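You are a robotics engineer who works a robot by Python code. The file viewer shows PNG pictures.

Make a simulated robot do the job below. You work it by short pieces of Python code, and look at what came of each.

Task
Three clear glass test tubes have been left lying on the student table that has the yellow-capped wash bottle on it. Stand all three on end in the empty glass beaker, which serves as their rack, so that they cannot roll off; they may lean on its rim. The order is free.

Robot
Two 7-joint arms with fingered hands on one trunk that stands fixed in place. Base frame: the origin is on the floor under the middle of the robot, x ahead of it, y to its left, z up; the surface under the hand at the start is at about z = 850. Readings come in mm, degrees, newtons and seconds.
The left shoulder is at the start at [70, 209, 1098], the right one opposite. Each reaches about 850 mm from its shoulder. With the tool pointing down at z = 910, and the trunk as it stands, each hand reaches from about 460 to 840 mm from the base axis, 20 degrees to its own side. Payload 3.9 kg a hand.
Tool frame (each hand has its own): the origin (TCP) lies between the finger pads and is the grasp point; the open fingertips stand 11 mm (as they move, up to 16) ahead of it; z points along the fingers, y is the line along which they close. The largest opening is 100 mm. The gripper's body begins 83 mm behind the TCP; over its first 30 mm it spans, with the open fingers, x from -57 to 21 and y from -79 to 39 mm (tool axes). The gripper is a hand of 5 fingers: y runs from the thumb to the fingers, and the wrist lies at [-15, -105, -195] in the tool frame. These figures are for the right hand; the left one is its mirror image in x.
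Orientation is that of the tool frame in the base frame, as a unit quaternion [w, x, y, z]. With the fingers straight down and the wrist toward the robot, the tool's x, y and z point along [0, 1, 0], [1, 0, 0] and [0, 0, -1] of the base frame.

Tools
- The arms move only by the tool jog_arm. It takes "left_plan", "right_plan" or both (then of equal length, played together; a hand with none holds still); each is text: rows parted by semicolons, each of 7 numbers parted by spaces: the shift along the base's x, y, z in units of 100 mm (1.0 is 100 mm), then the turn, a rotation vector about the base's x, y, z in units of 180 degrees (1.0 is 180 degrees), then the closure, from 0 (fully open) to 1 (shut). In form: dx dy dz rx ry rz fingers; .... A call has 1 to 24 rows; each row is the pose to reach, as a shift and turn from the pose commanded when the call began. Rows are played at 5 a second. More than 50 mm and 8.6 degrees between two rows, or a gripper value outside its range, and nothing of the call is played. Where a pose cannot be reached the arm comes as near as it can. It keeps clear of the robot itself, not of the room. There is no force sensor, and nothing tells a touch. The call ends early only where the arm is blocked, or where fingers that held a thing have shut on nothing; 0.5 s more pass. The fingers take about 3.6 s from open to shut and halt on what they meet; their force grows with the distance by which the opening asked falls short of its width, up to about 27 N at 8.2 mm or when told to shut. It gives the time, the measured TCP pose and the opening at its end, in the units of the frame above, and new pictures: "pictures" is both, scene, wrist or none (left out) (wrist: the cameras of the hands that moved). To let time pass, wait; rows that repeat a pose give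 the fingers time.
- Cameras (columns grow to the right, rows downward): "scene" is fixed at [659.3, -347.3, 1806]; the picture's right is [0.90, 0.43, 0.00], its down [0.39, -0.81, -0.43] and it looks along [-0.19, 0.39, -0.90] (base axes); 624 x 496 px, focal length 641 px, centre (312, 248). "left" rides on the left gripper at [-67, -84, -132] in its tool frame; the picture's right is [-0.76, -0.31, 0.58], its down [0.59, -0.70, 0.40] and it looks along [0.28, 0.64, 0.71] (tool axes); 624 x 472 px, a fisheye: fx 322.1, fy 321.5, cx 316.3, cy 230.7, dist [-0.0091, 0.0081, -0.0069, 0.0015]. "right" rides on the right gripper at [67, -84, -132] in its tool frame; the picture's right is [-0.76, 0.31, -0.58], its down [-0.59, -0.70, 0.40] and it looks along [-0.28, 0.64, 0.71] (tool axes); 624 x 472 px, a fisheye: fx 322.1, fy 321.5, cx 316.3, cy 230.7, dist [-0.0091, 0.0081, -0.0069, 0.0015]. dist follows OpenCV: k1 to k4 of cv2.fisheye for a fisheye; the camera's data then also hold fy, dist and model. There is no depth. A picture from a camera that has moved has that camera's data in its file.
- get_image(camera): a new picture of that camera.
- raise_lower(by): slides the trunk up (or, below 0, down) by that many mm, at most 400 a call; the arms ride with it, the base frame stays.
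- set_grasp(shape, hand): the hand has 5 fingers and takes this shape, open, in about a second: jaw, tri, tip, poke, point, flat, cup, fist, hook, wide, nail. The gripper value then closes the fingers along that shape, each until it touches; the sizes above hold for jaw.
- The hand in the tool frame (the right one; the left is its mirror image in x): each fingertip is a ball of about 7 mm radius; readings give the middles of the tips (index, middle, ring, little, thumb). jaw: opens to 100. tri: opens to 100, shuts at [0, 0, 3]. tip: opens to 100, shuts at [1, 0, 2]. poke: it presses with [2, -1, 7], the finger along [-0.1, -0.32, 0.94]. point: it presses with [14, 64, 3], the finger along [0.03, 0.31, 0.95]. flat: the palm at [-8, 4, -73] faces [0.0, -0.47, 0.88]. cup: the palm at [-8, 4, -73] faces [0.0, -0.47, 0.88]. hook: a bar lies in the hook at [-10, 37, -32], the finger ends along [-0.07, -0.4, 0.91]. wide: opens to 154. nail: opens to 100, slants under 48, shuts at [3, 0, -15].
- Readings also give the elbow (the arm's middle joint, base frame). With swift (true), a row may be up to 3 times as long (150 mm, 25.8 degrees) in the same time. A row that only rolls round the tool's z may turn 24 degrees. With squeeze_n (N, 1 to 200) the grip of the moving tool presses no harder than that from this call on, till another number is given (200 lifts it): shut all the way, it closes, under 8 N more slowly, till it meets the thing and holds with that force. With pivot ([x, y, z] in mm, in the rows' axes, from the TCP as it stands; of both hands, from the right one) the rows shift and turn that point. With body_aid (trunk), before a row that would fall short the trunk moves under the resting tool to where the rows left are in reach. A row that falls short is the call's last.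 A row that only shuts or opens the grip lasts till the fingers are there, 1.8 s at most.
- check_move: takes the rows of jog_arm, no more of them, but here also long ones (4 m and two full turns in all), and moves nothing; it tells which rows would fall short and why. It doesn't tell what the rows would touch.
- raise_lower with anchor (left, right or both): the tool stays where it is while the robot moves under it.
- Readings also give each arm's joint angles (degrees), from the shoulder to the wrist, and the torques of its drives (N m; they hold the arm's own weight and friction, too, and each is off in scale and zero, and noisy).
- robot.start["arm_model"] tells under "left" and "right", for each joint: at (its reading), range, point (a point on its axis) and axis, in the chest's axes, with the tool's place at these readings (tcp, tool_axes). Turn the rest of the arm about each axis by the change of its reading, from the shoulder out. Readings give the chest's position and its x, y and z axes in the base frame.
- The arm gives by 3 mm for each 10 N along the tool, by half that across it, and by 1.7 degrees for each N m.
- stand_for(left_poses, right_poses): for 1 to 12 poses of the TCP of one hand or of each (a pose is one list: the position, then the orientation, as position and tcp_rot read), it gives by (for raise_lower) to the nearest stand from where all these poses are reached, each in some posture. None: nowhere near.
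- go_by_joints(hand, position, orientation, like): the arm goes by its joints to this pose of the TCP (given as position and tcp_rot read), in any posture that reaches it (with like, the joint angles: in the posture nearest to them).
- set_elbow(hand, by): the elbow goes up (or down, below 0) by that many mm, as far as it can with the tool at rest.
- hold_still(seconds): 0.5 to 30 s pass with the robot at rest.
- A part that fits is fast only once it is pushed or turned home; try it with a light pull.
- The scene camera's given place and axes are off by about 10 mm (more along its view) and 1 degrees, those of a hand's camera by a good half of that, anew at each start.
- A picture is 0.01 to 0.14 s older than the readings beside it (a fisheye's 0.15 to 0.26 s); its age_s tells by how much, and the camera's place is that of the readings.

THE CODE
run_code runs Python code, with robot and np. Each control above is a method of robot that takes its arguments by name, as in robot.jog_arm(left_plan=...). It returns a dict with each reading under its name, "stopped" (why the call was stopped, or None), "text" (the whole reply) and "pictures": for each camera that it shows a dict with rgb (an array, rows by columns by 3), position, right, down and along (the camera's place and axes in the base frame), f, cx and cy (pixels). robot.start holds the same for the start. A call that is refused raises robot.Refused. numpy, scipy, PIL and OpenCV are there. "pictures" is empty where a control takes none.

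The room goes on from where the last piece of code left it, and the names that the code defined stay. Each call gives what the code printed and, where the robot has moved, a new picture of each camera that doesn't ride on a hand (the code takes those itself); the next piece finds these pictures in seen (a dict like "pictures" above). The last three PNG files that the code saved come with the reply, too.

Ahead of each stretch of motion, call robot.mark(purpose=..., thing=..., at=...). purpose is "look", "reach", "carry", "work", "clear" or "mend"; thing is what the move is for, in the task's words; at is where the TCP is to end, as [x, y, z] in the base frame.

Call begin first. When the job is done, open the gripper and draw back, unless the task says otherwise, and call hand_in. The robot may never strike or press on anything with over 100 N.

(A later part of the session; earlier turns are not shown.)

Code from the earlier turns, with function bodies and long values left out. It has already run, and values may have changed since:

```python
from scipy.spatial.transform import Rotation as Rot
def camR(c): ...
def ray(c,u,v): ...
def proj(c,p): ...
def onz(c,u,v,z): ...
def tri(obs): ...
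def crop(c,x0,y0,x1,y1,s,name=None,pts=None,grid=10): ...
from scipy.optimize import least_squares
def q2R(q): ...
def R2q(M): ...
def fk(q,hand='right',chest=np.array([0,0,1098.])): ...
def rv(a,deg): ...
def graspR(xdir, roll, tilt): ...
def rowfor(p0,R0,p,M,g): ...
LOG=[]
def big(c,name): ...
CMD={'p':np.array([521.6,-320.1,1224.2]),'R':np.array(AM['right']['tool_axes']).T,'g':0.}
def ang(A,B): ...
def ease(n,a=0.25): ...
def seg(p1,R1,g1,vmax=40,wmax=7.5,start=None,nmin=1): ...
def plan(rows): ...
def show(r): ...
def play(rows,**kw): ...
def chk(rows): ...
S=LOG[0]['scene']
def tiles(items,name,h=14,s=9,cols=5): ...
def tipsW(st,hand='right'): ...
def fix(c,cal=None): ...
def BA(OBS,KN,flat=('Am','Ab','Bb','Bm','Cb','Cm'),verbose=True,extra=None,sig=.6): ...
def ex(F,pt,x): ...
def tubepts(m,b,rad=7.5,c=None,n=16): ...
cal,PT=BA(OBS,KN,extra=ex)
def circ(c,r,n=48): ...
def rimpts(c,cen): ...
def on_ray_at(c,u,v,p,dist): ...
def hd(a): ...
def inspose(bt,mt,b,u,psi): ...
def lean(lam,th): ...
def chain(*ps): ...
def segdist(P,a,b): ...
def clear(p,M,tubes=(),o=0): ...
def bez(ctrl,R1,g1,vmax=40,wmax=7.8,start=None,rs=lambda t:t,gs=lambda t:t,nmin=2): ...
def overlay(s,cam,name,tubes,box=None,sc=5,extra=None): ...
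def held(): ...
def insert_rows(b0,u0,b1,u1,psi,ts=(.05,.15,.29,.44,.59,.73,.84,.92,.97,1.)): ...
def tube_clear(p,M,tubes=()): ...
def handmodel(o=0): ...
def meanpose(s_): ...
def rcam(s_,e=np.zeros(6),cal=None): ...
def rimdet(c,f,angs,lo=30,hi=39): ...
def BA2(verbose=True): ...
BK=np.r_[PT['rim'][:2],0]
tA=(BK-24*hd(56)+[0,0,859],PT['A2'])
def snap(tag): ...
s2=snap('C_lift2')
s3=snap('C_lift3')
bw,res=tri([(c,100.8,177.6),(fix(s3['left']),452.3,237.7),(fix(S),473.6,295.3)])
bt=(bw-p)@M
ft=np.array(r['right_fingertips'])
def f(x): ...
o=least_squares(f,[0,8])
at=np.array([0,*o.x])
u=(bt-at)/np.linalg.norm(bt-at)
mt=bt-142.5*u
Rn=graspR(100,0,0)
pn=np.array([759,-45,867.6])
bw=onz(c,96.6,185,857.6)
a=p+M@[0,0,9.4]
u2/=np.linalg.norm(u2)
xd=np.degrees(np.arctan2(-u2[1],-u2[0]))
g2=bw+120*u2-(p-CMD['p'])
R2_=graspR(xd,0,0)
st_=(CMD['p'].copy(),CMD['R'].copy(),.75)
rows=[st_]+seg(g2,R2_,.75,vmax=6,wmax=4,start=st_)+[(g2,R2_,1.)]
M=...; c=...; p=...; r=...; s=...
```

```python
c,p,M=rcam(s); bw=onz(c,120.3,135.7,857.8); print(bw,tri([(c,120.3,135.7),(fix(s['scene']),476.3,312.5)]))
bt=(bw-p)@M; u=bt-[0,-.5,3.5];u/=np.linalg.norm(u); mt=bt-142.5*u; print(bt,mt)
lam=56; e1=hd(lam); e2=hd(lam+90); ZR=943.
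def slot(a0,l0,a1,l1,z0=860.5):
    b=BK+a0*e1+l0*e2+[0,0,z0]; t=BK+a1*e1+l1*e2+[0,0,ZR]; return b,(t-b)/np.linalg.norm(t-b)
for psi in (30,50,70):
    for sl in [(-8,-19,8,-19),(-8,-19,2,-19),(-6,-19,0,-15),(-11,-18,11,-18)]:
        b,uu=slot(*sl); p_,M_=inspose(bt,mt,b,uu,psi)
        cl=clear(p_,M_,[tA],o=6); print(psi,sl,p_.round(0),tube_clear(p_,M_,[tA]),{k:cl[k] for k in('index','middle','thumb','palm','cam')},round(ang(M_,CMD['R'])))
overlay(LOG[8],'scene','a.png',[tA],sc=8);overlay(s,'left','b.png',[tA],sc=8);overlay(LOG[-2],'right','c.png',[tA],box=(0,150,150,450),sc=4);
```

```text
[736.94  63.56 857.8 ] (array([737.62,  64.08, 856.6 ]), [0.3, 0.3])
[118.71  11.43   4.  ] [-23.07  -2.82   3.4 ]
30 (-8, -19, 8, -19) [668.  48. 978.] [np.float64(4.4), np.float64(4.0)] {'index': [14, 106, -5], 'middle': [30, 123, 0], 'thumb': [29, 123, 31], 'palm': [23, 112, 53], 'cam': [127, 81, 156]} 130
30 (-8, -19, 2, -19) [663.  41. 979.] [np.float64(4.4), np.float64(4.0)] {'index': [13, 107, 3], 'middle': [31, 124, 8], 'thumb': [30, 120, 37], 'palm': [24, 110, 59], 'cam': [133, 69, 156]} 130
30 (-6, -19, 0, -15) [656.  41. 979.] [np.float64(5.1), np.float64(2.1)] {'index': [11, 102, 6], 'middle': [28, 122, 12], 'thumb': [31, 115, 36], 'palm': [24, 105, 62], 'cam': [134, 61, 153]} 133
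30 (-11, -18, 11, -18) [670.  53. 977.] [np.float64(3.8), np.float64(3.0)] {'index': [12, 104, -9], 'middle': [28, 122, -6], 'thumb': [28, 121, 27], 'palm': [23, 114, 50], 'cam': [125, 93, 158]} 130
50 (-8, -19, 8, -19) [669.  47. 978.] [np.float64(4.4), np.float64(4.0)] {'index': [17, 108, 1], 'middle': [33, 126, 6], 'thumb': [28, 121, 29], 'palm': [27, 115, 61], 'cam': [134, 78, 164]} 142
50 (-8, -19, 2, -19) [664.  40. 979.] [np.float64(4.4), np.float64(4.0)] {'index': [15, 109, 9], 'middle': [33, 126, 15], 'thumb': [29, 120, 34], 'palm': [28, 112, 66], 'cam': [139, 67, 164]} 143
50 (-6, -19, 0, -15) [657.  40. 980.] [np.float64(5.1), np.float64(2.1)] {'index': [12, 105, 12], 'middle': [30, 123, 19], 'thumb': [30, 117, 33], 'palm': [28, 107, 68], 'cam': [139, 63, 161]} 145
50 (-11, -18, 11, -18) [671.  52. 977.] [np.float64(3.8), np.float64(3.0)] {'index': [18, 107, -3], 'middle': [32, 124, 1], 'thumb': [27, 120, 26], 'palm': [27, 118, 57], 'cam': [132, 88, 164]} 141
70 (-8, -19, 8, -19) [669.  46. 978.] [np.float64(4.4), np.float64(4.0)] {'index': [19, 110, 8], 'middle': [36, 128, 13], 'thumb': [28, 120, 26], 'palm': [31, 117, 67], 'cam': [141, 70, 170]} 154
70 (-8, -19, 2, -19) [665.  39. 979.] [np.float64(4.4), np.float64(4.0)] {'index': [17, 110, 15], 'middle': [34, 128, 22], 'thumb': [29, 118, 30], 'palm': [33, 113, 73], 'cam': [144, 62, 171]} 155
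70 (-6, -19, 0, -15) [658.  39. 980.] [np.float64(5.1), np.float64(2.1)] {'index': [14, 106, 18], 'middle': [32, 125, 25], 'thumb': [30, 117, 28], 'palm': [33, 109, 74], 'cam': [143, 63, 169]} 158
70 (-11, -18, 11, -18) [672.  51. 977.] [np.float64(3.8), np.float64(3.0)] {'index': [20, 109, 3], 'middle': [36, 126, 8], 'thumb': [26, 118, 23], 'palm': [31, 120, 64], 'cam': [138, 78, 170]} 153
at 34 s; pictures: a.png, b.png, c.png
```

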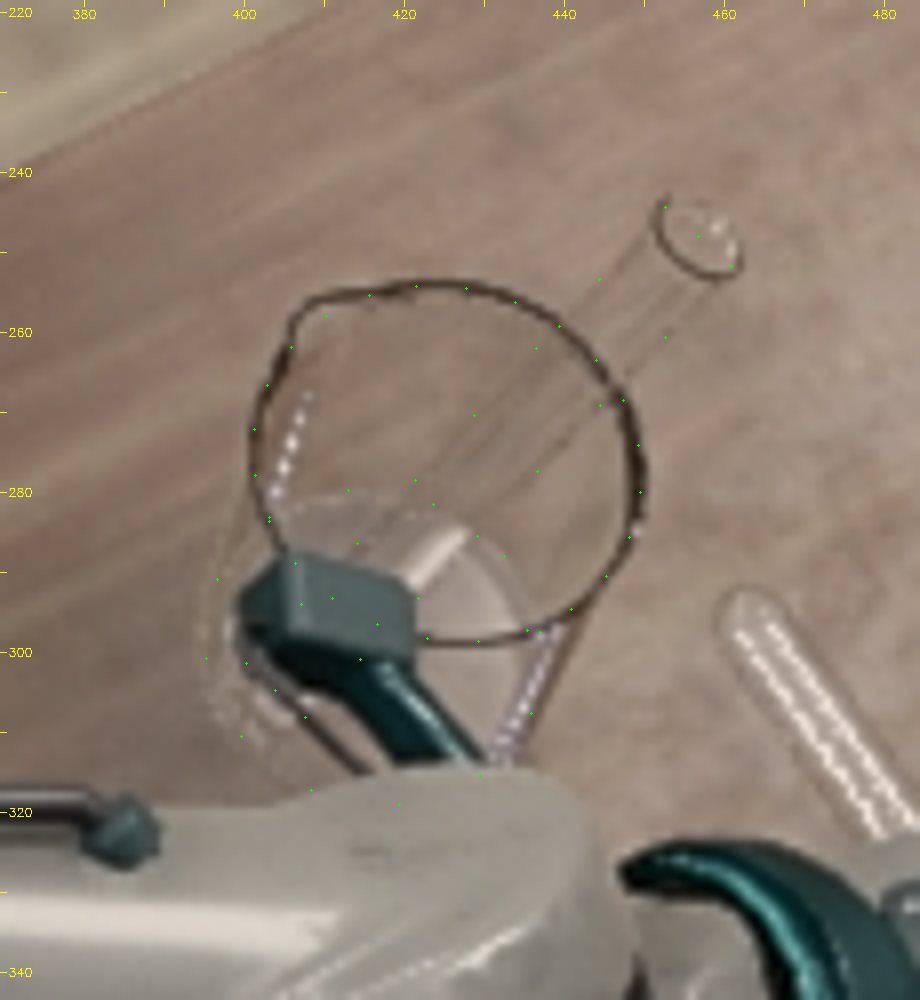

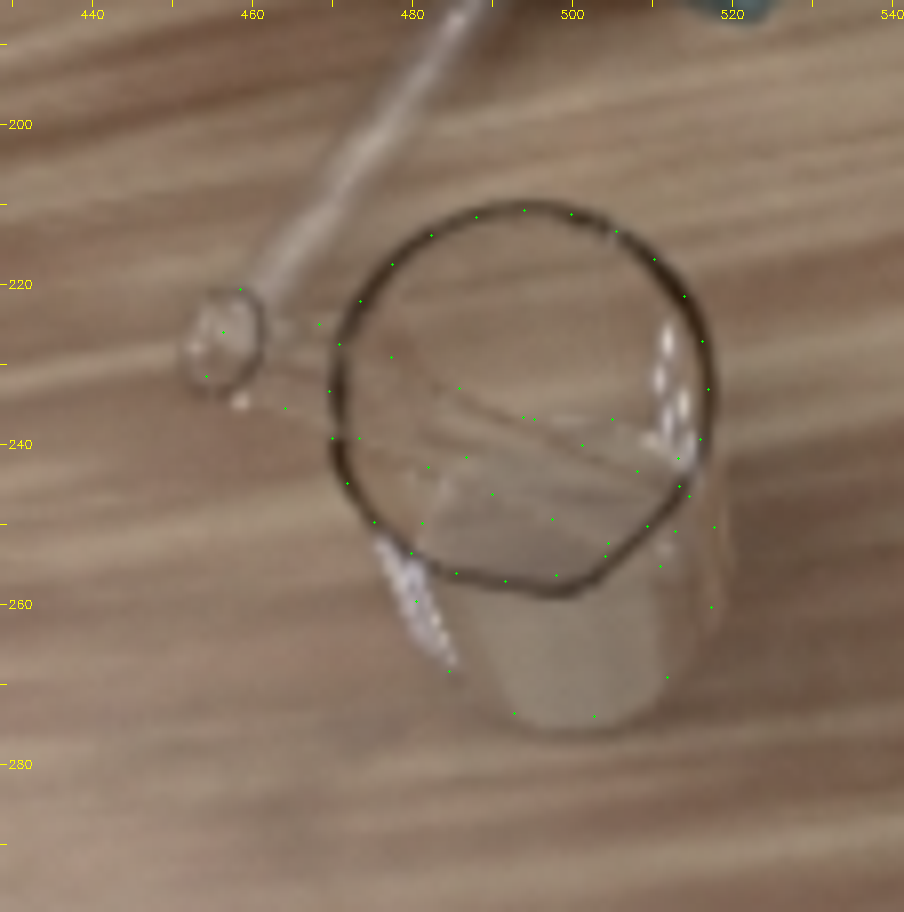

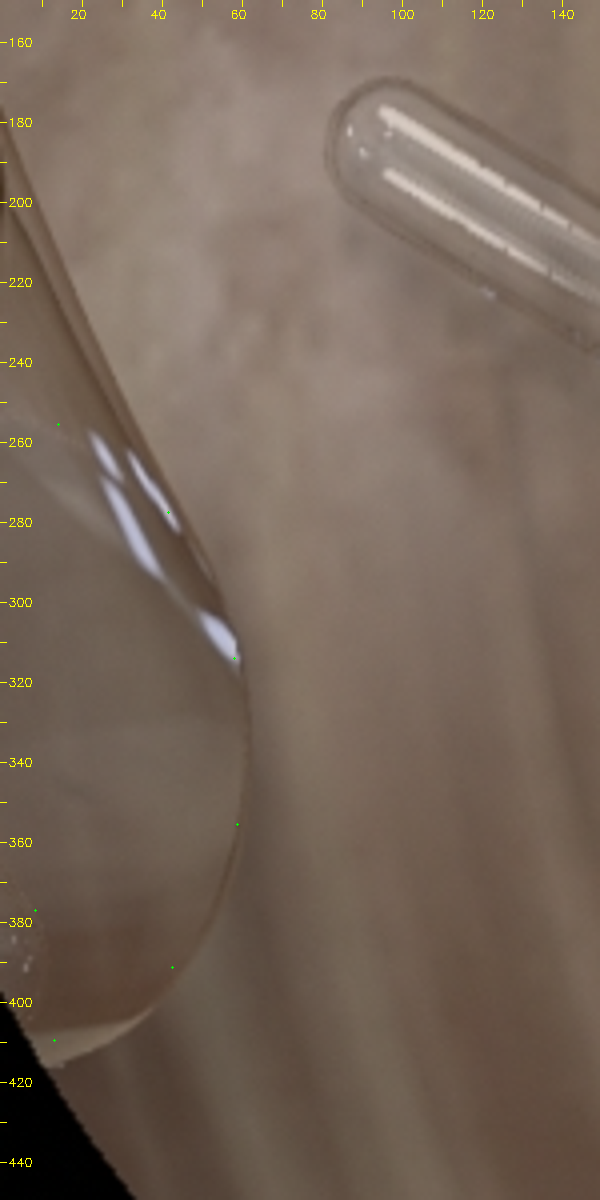

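```python
psi=52; b1,u1=slot(-8,-19,3,-19); b0=b1+u1*(962-b1[2])/u1[2]
p1,M1=inspose(bt,mt,b0,u1,psi)
pg=CMD['p'].copy();Rg=CMD['R'].copy()
lift=[(pg+[0,0,h],Rg,1.) for h in (5,13)]
rows=lift+bez([lift[-1][0]+[0,-10,140],p1+[45,-45,45],p1],M1,1.,start=lift[-1],wmax=8.2)
def report(rows,tubes,o=0,tube=True):
    for p,M,g in rows: print(p.round(0),(p+M@bt).round(0) if tube else '',[float(v) for v in tube_clear(p,M,tubes)] if tube else '',np.array(list(clear(p,M,tubes,o).values())).min(0),round(np.linalg.norm(p+M@[-15,-105,-195]-[69.5,-208.7,1097.5])))
print(len(rows));report(rows,[tA]); print(chk(rows+[(*inspose(bt,mt,b1,u1,psi),1.)]))
```

```text
22
[762. -53. 866.] [738.  63. 862.] [49.7, 85.5] [58  5 75] 607
[762. -53. 874.] [738.  63. 870.] [49.7, 82.7] [65 13 78] 607
[762. -54. 883.] [733.  62. 877.] [45.2, 76.1] [71 21 85] 601
[761. -54. 898.] [726.  59. 888.] [37.7, 65.4] [80 35 96] 592
[760. -54. 918.] [716.  56. 903.] [27.3, 51.4] [ 86  54 112] 579
[758. -52. 940.] [705.  52. 917.] [16.0, 37.1] [ 91  75 120] 567
[756. -50. 961.] [695.  48. 931.] [5.4, 25.4] [ 96  96 114] 555
[752. -46. 981.] [685.  45. 942.] [-4.2, 17.8] [ 98 115 110] 545
[749. -41. 999.] [676.  42. 952.] [1.7, 15.2] [ 99 133 108] 538
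[ 744.  -35. 1017.] [669.  39. 961.] [12.2, 17.2] [102 151 105] 531
[ 739.  -28. 1033.] [662.  36. 968.] [20.5, 21.5] [107 167 104] 527
[ 734.  -21. 1047.] [657.  34. 974.] [26.3, 26.2] [112 181 103] 525
[ 728.  -14. 1059.] [654.  32. 978.] [30.2, 30.2] [118 194 102] 524
[ 722.   -6. 1070.] [651.  31. 981.] [32.6, 33.1] [123 192 101] 526
[ 715.    3. 1079.] [650.  30. 982.] [33.7, 34.5] [127 190 100] 529
[ 708.   11. 1085.] [651.  30. 982.] [33.8, 34.5] [130 187  98] 533
[ 701.   20. 1089.] [652.  31. 981.] [32.7, 32.8] [132 184  96] 539
[ 694.   29. 1091.] [655.  33. 978.] [30.5, 29.7] [132 181  92] 546
[ 686.   37. 1090.] [658.  35. 974.] [26.8, 25.3] [130 178  86] 554
[ 680.   44. 1087.] [661.  38. 969.] [22.2, 20.5] [126 174  80] 561
[ 675.   49. 1083.] [664.  40. 965.] [17.9, 16.8] [122 171  75] 567
[ 672.   52. 1081.] [666.  41. 962.] [14.9, 14.5] [117 170  72] 570
True
at 34 s; pictures: scene
```

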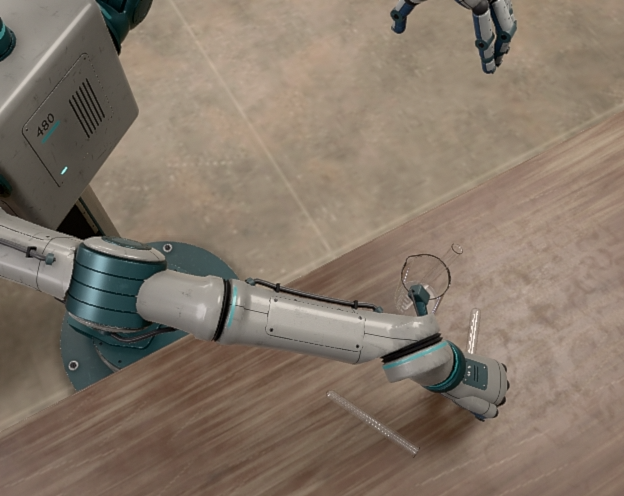

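```python
b0=b1+u1*(966-b1[2])/u1[2]; p1,M1=inspose(bt,mt,b0,u1,psi)
lift=[(pg+[0,-h*.12,h],Rg,1.) for h in (5,15,34,58)]
rows=lift+bez([lift[-1][0]+[0,-35,140],p1+[45,-50,45],p1],M1,1.,start=lift[-1],wmax=8.2)
print(len(rows));report(rows,[tA])
if min(min(tube_clear(p,M,[tA])) for p,M,g in rows[:-4])>28 and chk(rows):
    robot.mark(purpose='carry',thing='far test tube, to the beaker',at=[664,40,979])
    r=play(rows); s=snap('C_over'); big(s['right'],'a.png'); overlay(s,'left','b.png',[held(),tA],sc=6);overlay(s,'scene','c.png',[held(),tA],sc=7);
```

```text
24
[762. -54. 866.] [738.  63. 862.] [49.6, 85.4] [58  5 75] 607
[762. -55. 876.] [738.  62. 872.] [49.5, 81.8] [68 15 81] 607
[762. -58. 895.] [738.  59. 891.] [49.1, 75.4] [87 34 91] 606
[762. -60. 919.] [738.  56. 915.] [48.8, 68.6] [ 92  58 107] 605
[762. -62. 928.] [733.  53. 922.] [44.2, 63.0] [ 96  66 115] 600
[761. -65. 942.] [726.  49. 933.] [36.8, 54.8] [102  80 128] 591
[760. -67. 961.] [716.  43. 946.] [27.2, 45.8] [110  98 144] 579
[758. -68. 982.] [705.  37. 960.] [21.7, 39.3] [118 117 142] 567
[ 756.  -66. 1001.] [695.  32. 971.] [23.7, 37.0] [121 136 140] 556
[ 753.  -63. 1018.] [685.  28. 980.] [29.4, 37.9] [124 152 138] 547
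[ 749.  -58. 1034.] [676.  24. 987.] [35.6, 40.8] [128 168 136] 539
[ 744.  -52. 1048.] [669.  22. 992.] [40.8, 44.2] [131 182 134] 533
[ 739.  -44. 1061.] [663.  20. 996.] [44.6, 47.4] [135 195 131] 529
[ 734.  -36. 1071.] [658.  19. 998.] [46.8, 49.7] [138 206 128] 527
[ 728.  -27. 1080.] [654.  19. 999.] [47.6, 50.8] [140 215 125] 526
[ 722.  -17. 1088.] [652.  20. 998.] [47.1, 50.6] [141 210 121] 527
[ 715.   -6. 1093.] [651.  21. 997.] [45.6, 48.9] [142 204 117] 530
[ 709.    4. 1097.] [651.  23. 994.] [43.0, 45.8] [142 199 112] 534
[ 701.   15. 1098.] [652.  26. 990.] [39.7, 41.4] [141 193 106] 540
[ 694.   25. 1098.] [655.  29. 985.] [35.7, 35.8] [139 188  99] 547
[ 687.   35. 1095.] [658.  33. 979.] [30.9, 29.2] [135 183  92] 554
[ 680.   44. 1091.] [662.  37. 973.] [25.7, 22.9] [131 179  85] 562
[ 675.   49. 1087.] [665.  40. 969.] [21.2, 18.3] [126 175  79] 567
[ 673.   53. 1085.] [666.  42. 966.] [18.2, 15.6] [122 174  76] 571
at 34 s; pictures: none, as the robot has not moved
```

```python
lift=[(pg+[0,-h*.15,h],Rg,1.) for h in (6,19,42,70)]
rows=lift+bez([lift[-1][0]+[0,-35,130],p1+[45,-50,40],p1],M1,1.,start=lift[-1],wmax=8.2)
mc=min(min(tube_clear(p,M,[tA])) for p,M,g in rows[:-4]); print(len(rows),mc)
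if mc>26 and chk(rows):
    robot.mark(purpose='carry',thing='far test tube, to the beaker',at=[664,40,979])
    r=play(rows); s=snap('C_over'); big(s['right'],'a.png'); overlay(s,'left','b.png',[held(),tA],sc=6);overlay(s,'scene','c.png',[held(),tA],sc=7);
```

```text
24 26.9
t 39.1 stopped None pos [671.5, 53.2, 1086.1] err [-1.07  0.65  1.41] roterr [ 0.07 -0.02  0.09]
  right_grip_width 13.4
  right_fingertips [[8.2, 12.7, 3.1], [-9.0, 12.2, 3.0], [-23.6, -19.7, -54.0], [-31.8, -17.3, -62.3], [0.2, -14.9, 2.3]]
  right_joint angles [79.2, 24.6, 117.7, 60.7, -19.3, -74.3, -137.2]
  right_joint torques [16.33, -0.04, 9.25, 1.77, 0.64, 0.87, -0.03]
  right_elbow [342.3, -307.3, 1063.4]
  chest position [-0.8, 1.5, 1099.0]
at 39 s; pictures: scene, a.png, b.png, c.png
```

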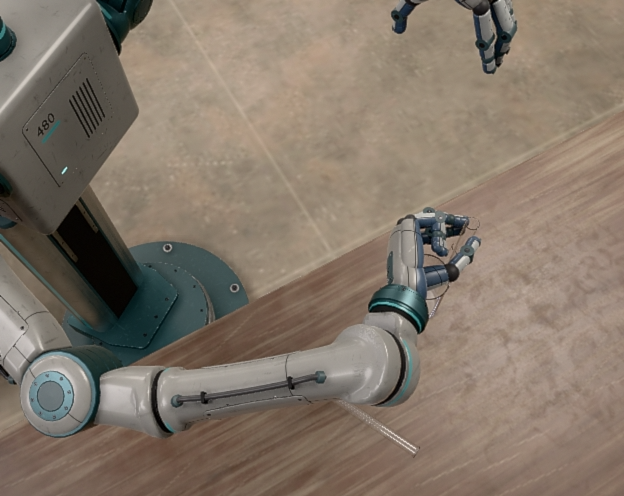

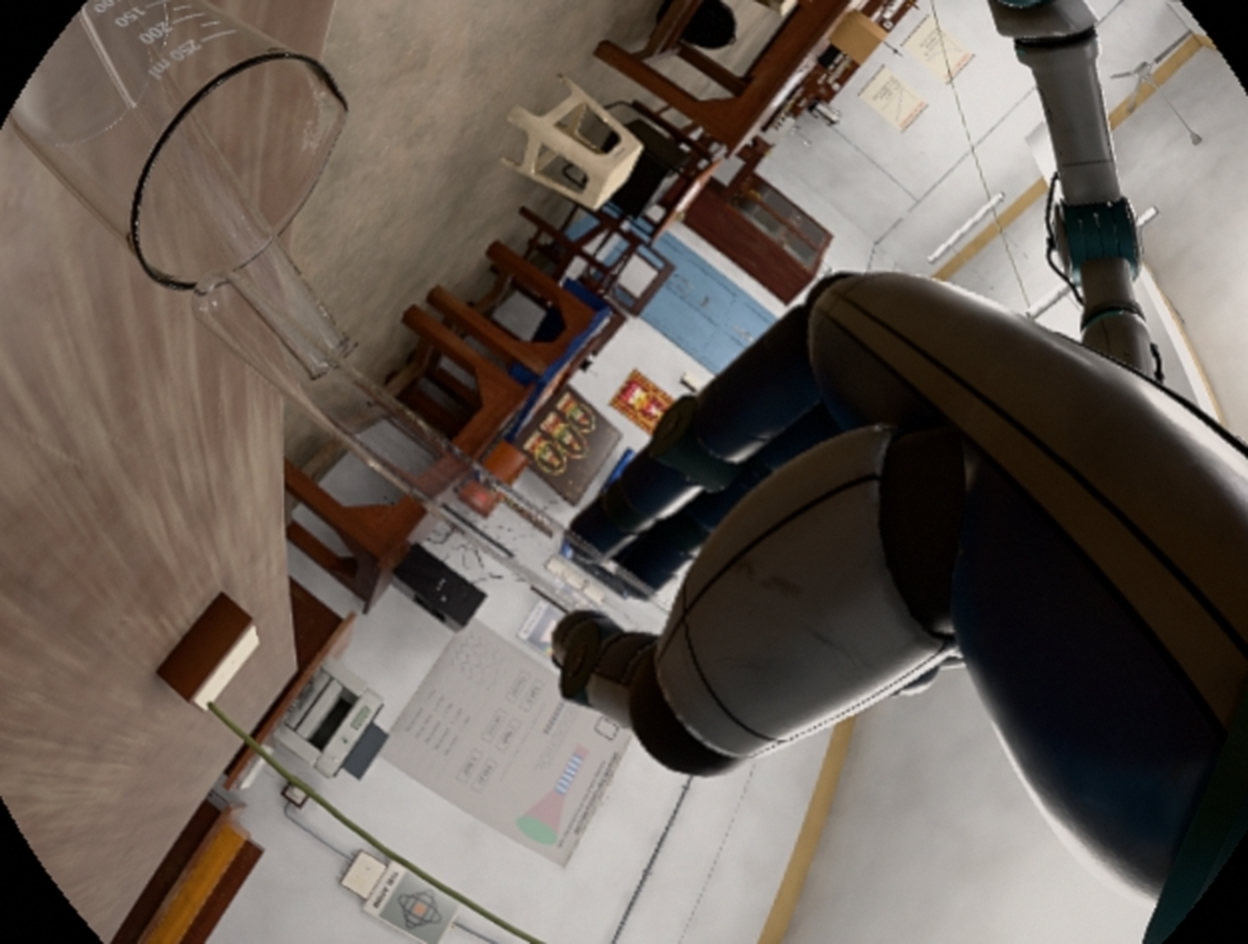

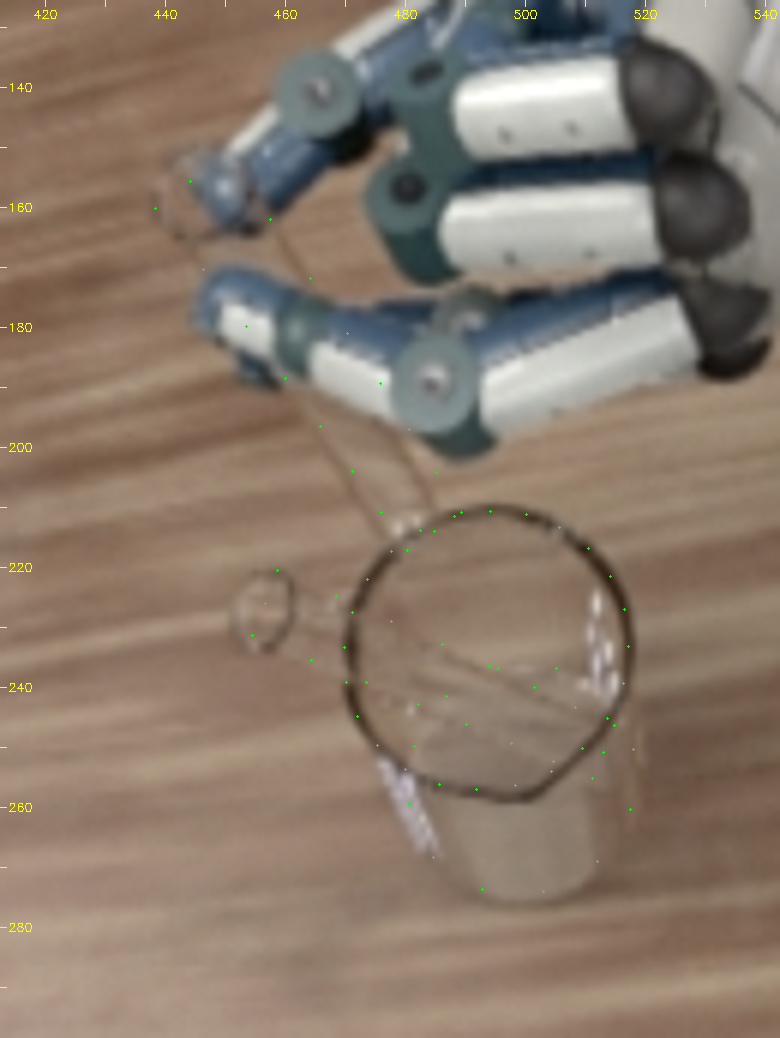

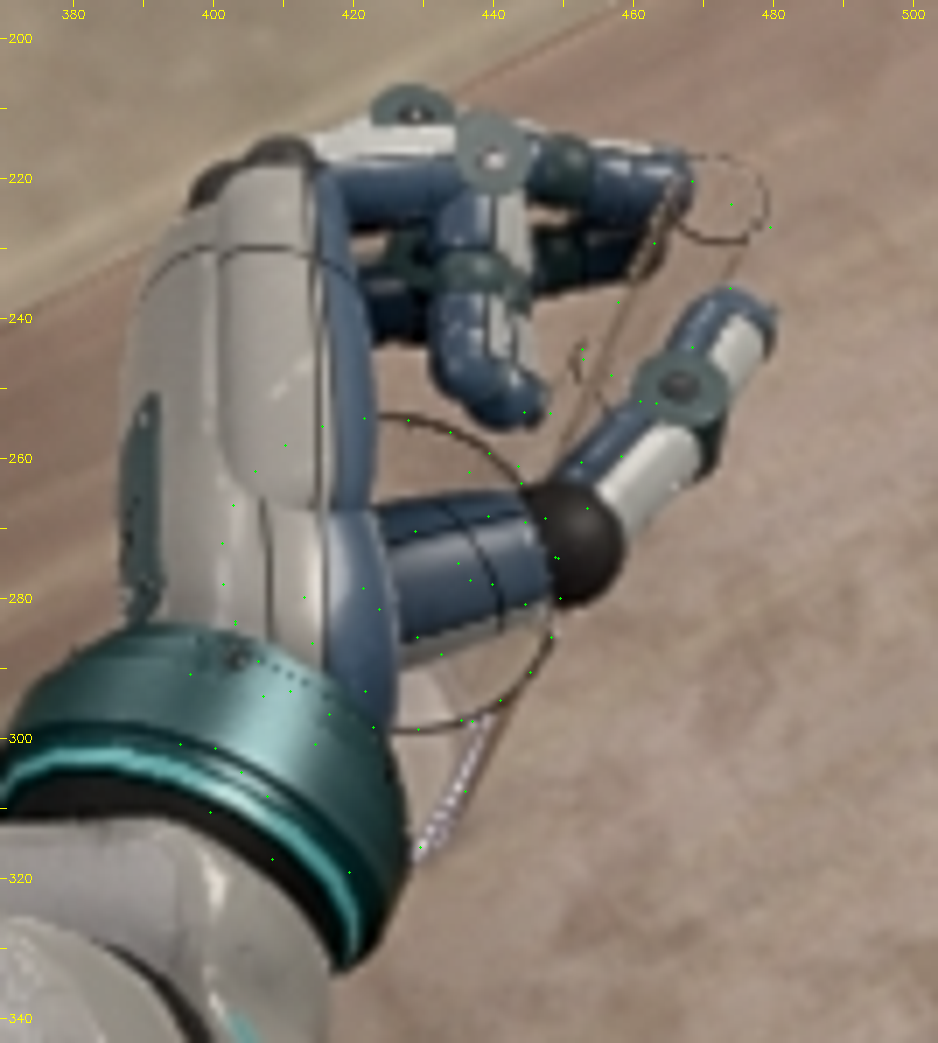

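```python
c,p,M=rcam(s)
crop(s['right'],40,10,240,230,6,'a.png',pts=proj(c,np.vstack([circ(PT['rim'],34.3,24),tubepts(tA[1],tA[0],7.5,c,8),held()[0]])))
tiles([('R',s['right'],111,151),('L',s['left'],481,213.3),('mL',s['left'],446.5,157.7),('mS',s['scene'],472,223)],'b.png',h=22,s=7,cols=4)
bw,r1=tri([(c,111,151),(fix(s['left']),481,213.3)]);mw,r2=tri([(fix(s['scene']),472,223),(fix(s['left']),446.5,157.7)]);print(bw,r1,mw,r2,np.linalg.norm(bw-mw),held(),(bw-p)@M,(mw-p)@M)
```

```text
[673.1   44.89 965.22] [1.5, 1.5] [ 674.14   57.55 1106.5 ] [0.4, 0.4] 141.8459719427729 (array([666.29,  41.91, 966.  ]), array([ 676.82,   57.52, 1107.25])) [119.59   6.93  10.57] [-21.74  -1.56   1.91]
at 39 s; pictures: a.png, b.png
```

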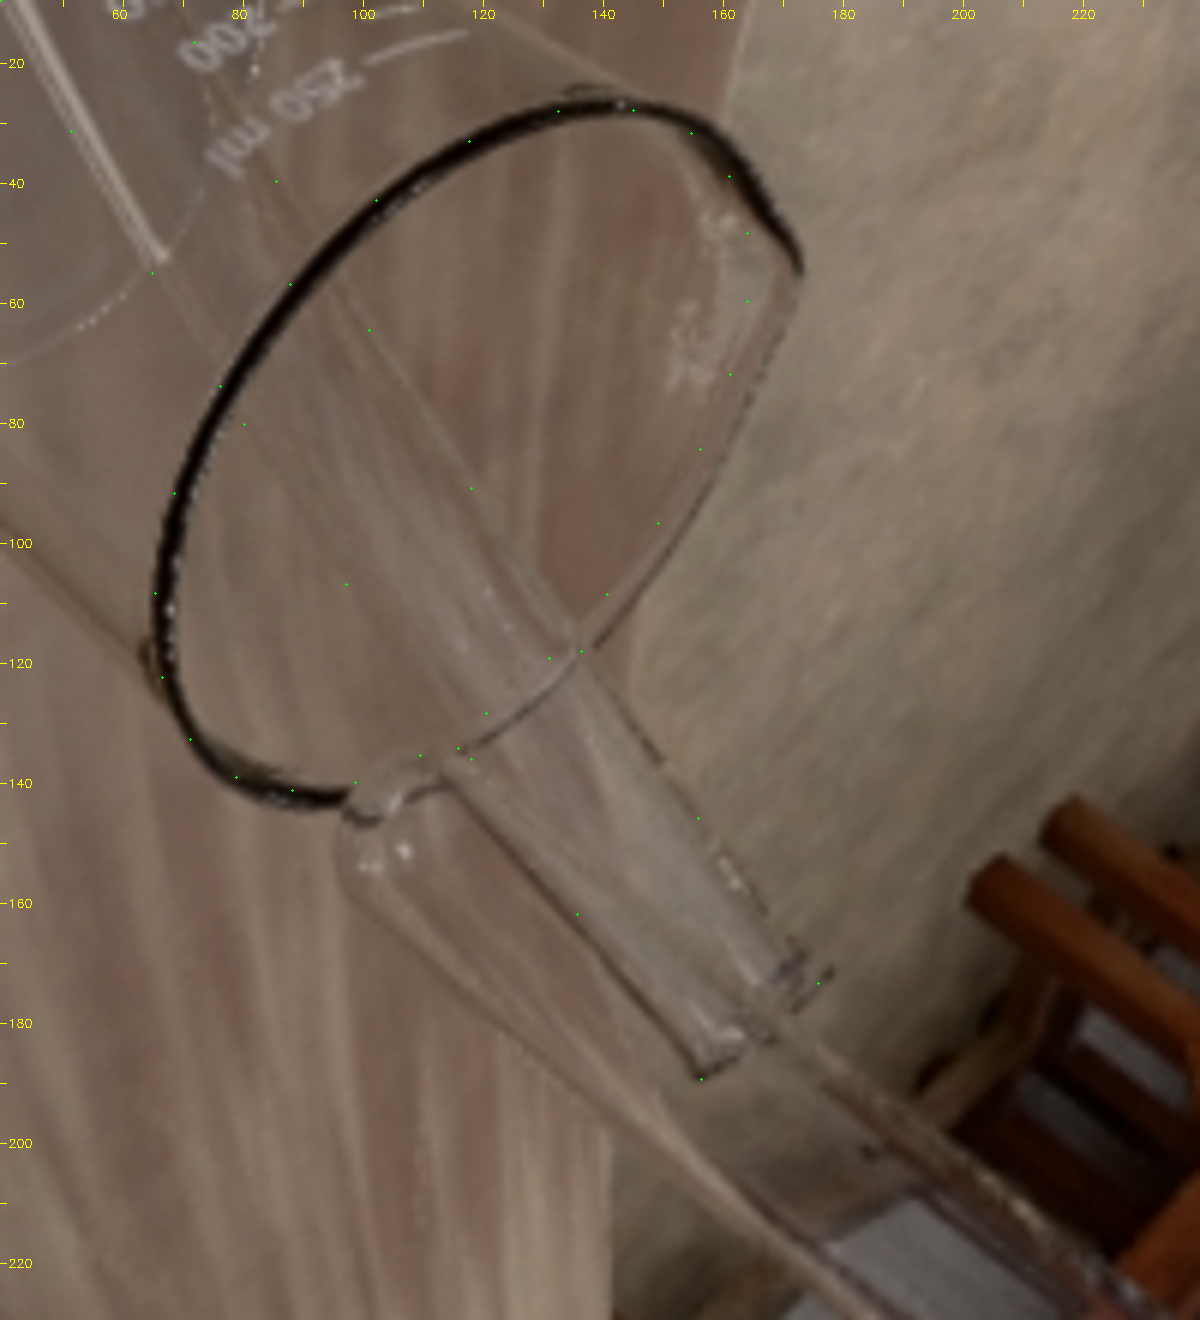

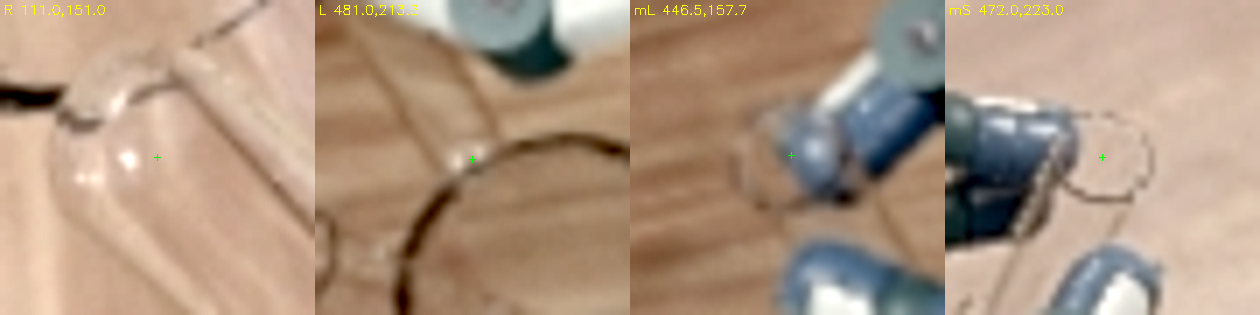

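```python
bt=(bw-p)@M; mt=(mw-p)@M
def ins_path(b1,u1,psi,zs,side=np.zeros(3)):
    rows=[];bn,mn=held();un=(mn-bn)/np.linalg.norm(mn-bn); Mn=CMD['R']; M1=inspose(bt,mt,b1,u1,psi)[1]; w=Rot.from_matrix(M1@Mn.T).as_rotvec()
    for i,z in enumerate(zs):
        b=b1+u1*(z-b1[2])/u1[2]+side*np.clip((z-920)/25,0,1); k=min(1,(i+1)/2); b[:2]=bn[:2]+(b-bn)[:2]*k
        M=Rot.from_rotvec(w*min(1,(i+1)/4)).as_matrix()@Mn
        rows.append((b-M@bt,M,1.))
    return rows
b1,u1=slot(-8,-19,3.5,-19,860)
rows=ins_path(b1,u1,psi,[961,953,941,927,912,897,884,874,867,862.5,860],side=3*e2)
report(rows,[tA],o=0)
if chk(rows):
    r=play(rows); s=snap('C_in'); big(s['right'],'a.png'); overlay(s,'left','b.png',[held(),tA],sc=7);overlay(s,'right','c.png',[held(),tA],box=(30,20,400,400),sc=3);
```

```text
[ 670.   53. 1081.] [669.  44. 961.] [12.9, 12.6] [119 171  72] 568
[ 666.   52. 1073.] [663.  43. 953.] [11.0, 9.8] [111 165  65] 565
[ 668.   52. 1061.] [663.  41. 941.] [8.2, 7.1] [100 154  54] 566
[ 670.   50. 1047.] [663.  38. 927.] [6.5, 5.6] [ 86 141  42] 569
[ 670.   48. 1032.] [662.  36. 912.] [5.7, 4.6] [ 72 126  30] 568
[ 668.   46. 1017.] [661.  34. 897.] [5.7, 4.0] [ 57 111  22] 567
[ 667.   44. 1004.] [660.  33. 884.] [5.4, 4.0] [44 98 17] 567
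[667.  43. 994.] [660.  32. 874.] [5.1, 4.0] [34 88 14] 567
[666.  42. 987.] [659.  31. 867.] [4.7, 4.0] [27 81 12] 567
[666.  42. 982.] [659.  31. 862.] [4.5, 4.0] [22 77 10] 567
[665.  42. 980.] [658.  30. 860.] [4.4, 4.0] [20 74  9] 567
t 41.5 stopped None pos [666.1, 42.4, 979.3] err [ 0.63  0.84 -0.21] roterr [ 0.12 -0.15  0.09]
  right_grip_width 13.4
  right_fingertips [[8.2, 12.7, 3.1], [-9.0, 12.2, 3.0], [-23.6, -19.7, -54.0], [-31.8, -17.3, -62.3], [0.2, -14.9, 2.3]]
  right_joint angles [69.3, 26.4, 117.0, 62.1, -20.5, -72.9, -143.0]
  right_joint torques [16.16, -0.45, 8.61, 1.6, 0.61, 0.48, -0.03]
  right_elbow [328.2, -312.8, 1017.1]
  chest position [-1.0, 1.4, 1099.1]
at 42 s; pictures: scene, a.png, b.png, c.png
```

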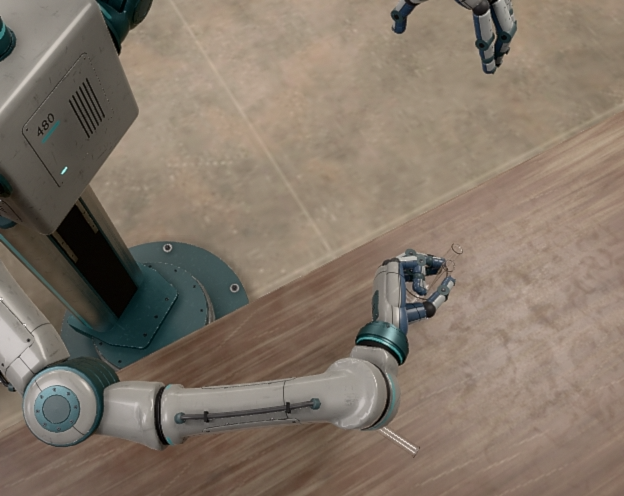

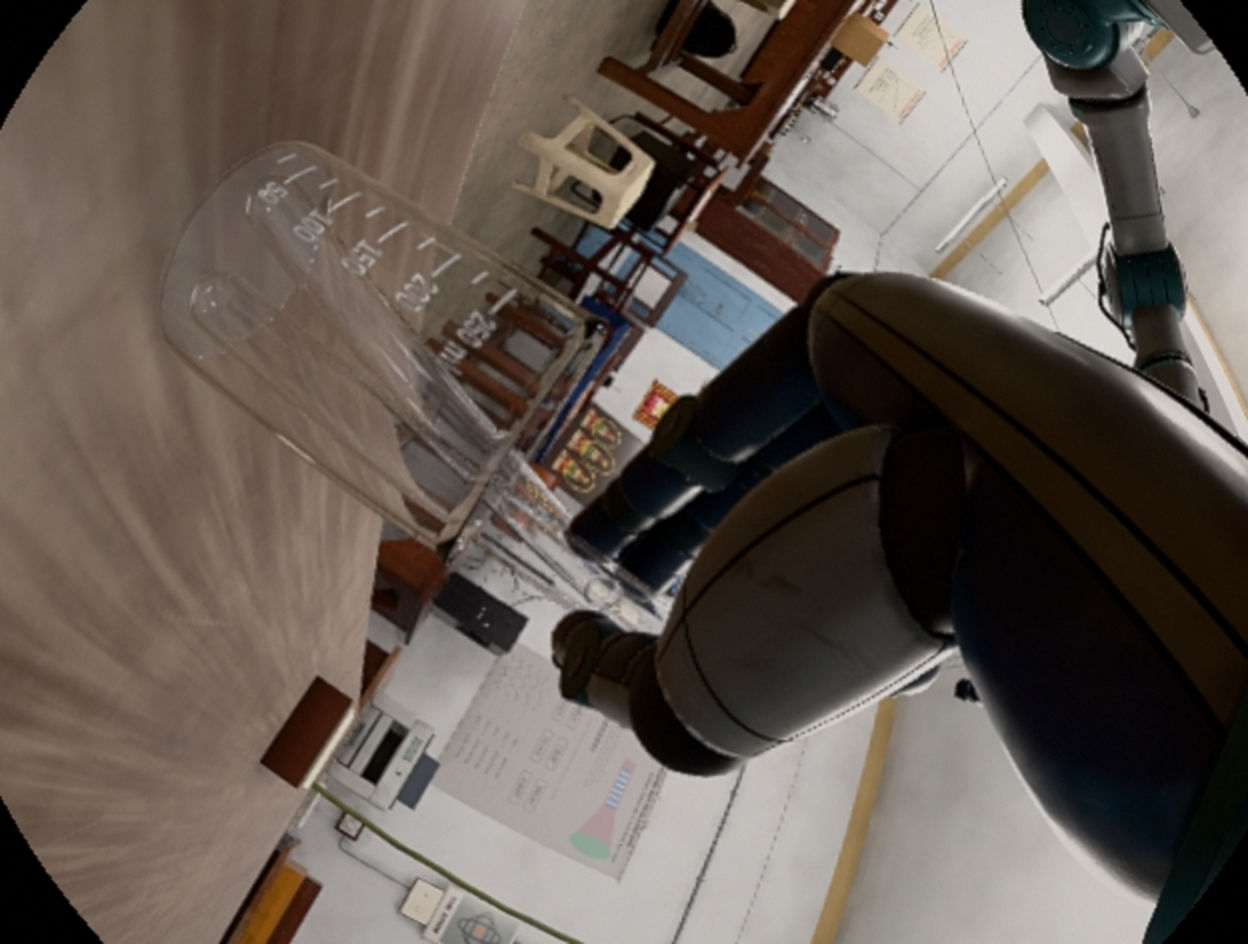

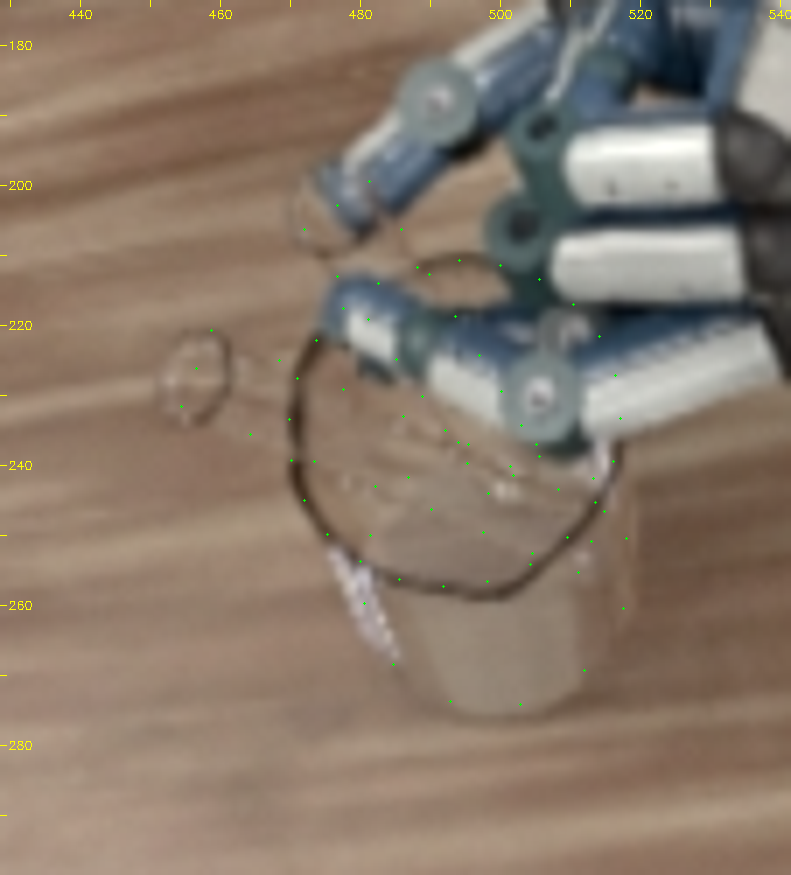

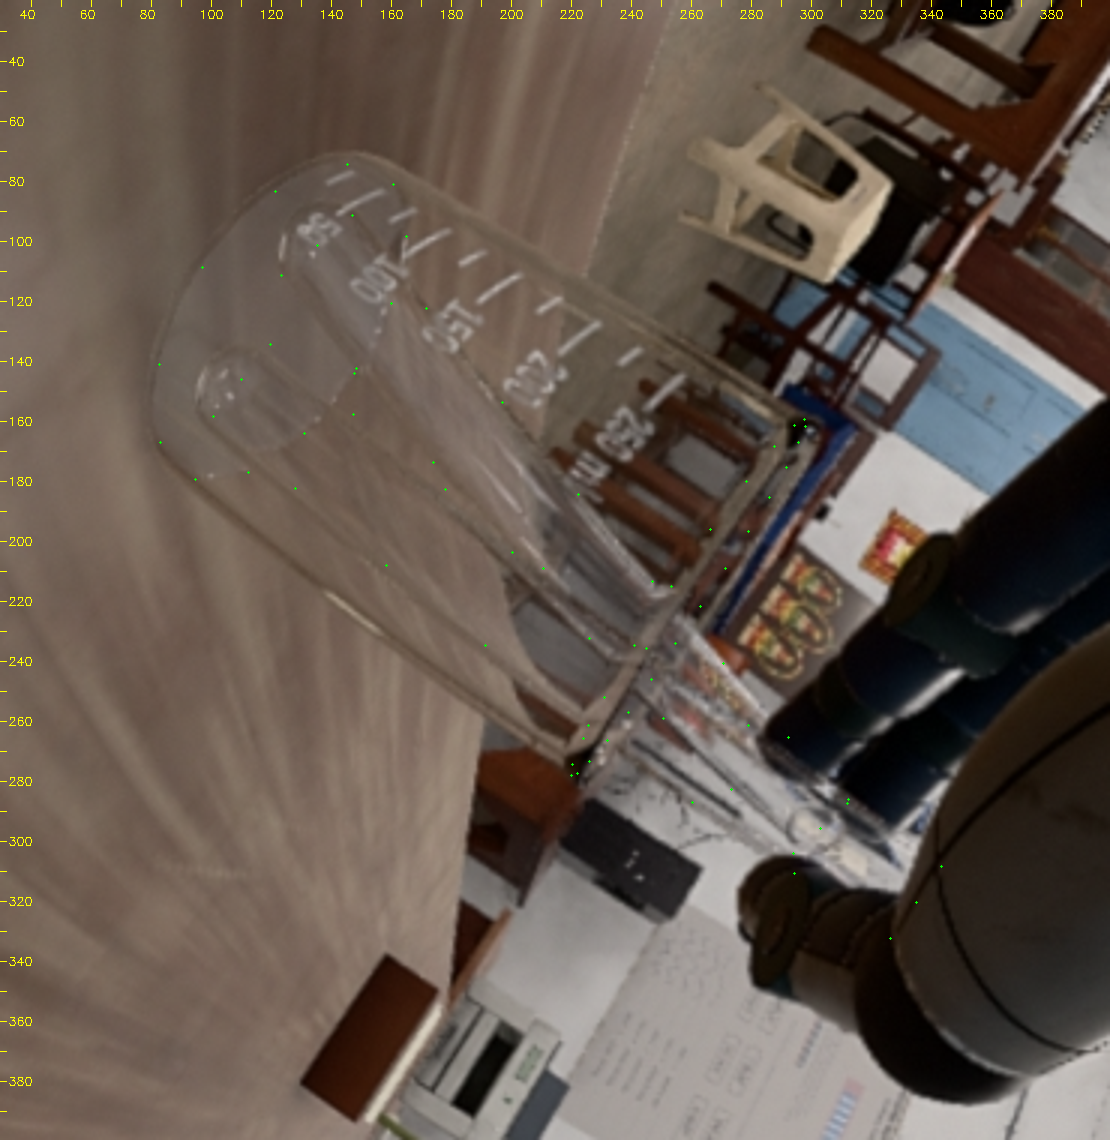

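```python
pin,Rin=CMD['p'].copy(),CMD['R'].copy(); back=-Rin[:,2]
rel=[(pin,Rin,.72)]+[(pin+back*d+[0,0,d*.3],Rin,.72) for d in (6,18,34)]
report(rel,[tA],o=7,tube=False)
uB=PT['Bb']-PT['Bm'];uB/=np.linalg.norm(uB); xB=np.degrees(np.arctan2(uB[1],uB[0])); gB=PT['Bm']+22*uB; gB[2]=862.3
RB=graspR(xB-1,0,5.5); print(xB,gB,np.linalg.norm(gB+RB@[-15,-105,-195]-[69.5,-208.7,1098]))
robot.mark(purpose='clear',thing='second test tube',at=[float(v) for v in rel[-1][0]])
if chk(rel):
    r=play(rel); s=snap('C_rel'); big(s['right'],'a.png'); overlay(s,'left','b.png',[tA],sc=7);overlay(s,'scene','c.png',[tA],sc=7);
```

```text
[665.  42. 980.]   [19 74  8] 567
[662.  37. 982.]   [22 77 15] 563
[655.  28. 988.]   [27 83 28] 554
[645.  15. 996.]   [34 91 45] 544
171.10726712145018 [ 707.96 -162.45  862.3 ] 620.6046620726628
t 43.6 stopped None pos [647.5, 15.3, 994.7] err [ 2.58 -0.02 -1.71] roterr [-0.07 -0.17 -0.09]
  right_grip_width 27.9
  right_fingertips [[8.1, 21.1, 3.9], [-9.1, 20.6, 3.7], [-24.0, -17.3, -40.9], [-32.8, -16.0, -47.8], [-0.5, -22.5, 3.6]]
  right_joint angles [68.8, 33.7, 117.4, 70.8, -19.6, -71.8, -140.6]
  right_joint torques [15.95, 0.22, 9.95, 2.38, 0.82, 0.64, -0.05]
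  right_elbow [310.6, -345.6, 1020.7]
  chest position [-1.0, 1.3, 1099.1]
at 44 s; pictures: scene, a.png, b.png, c.png
```

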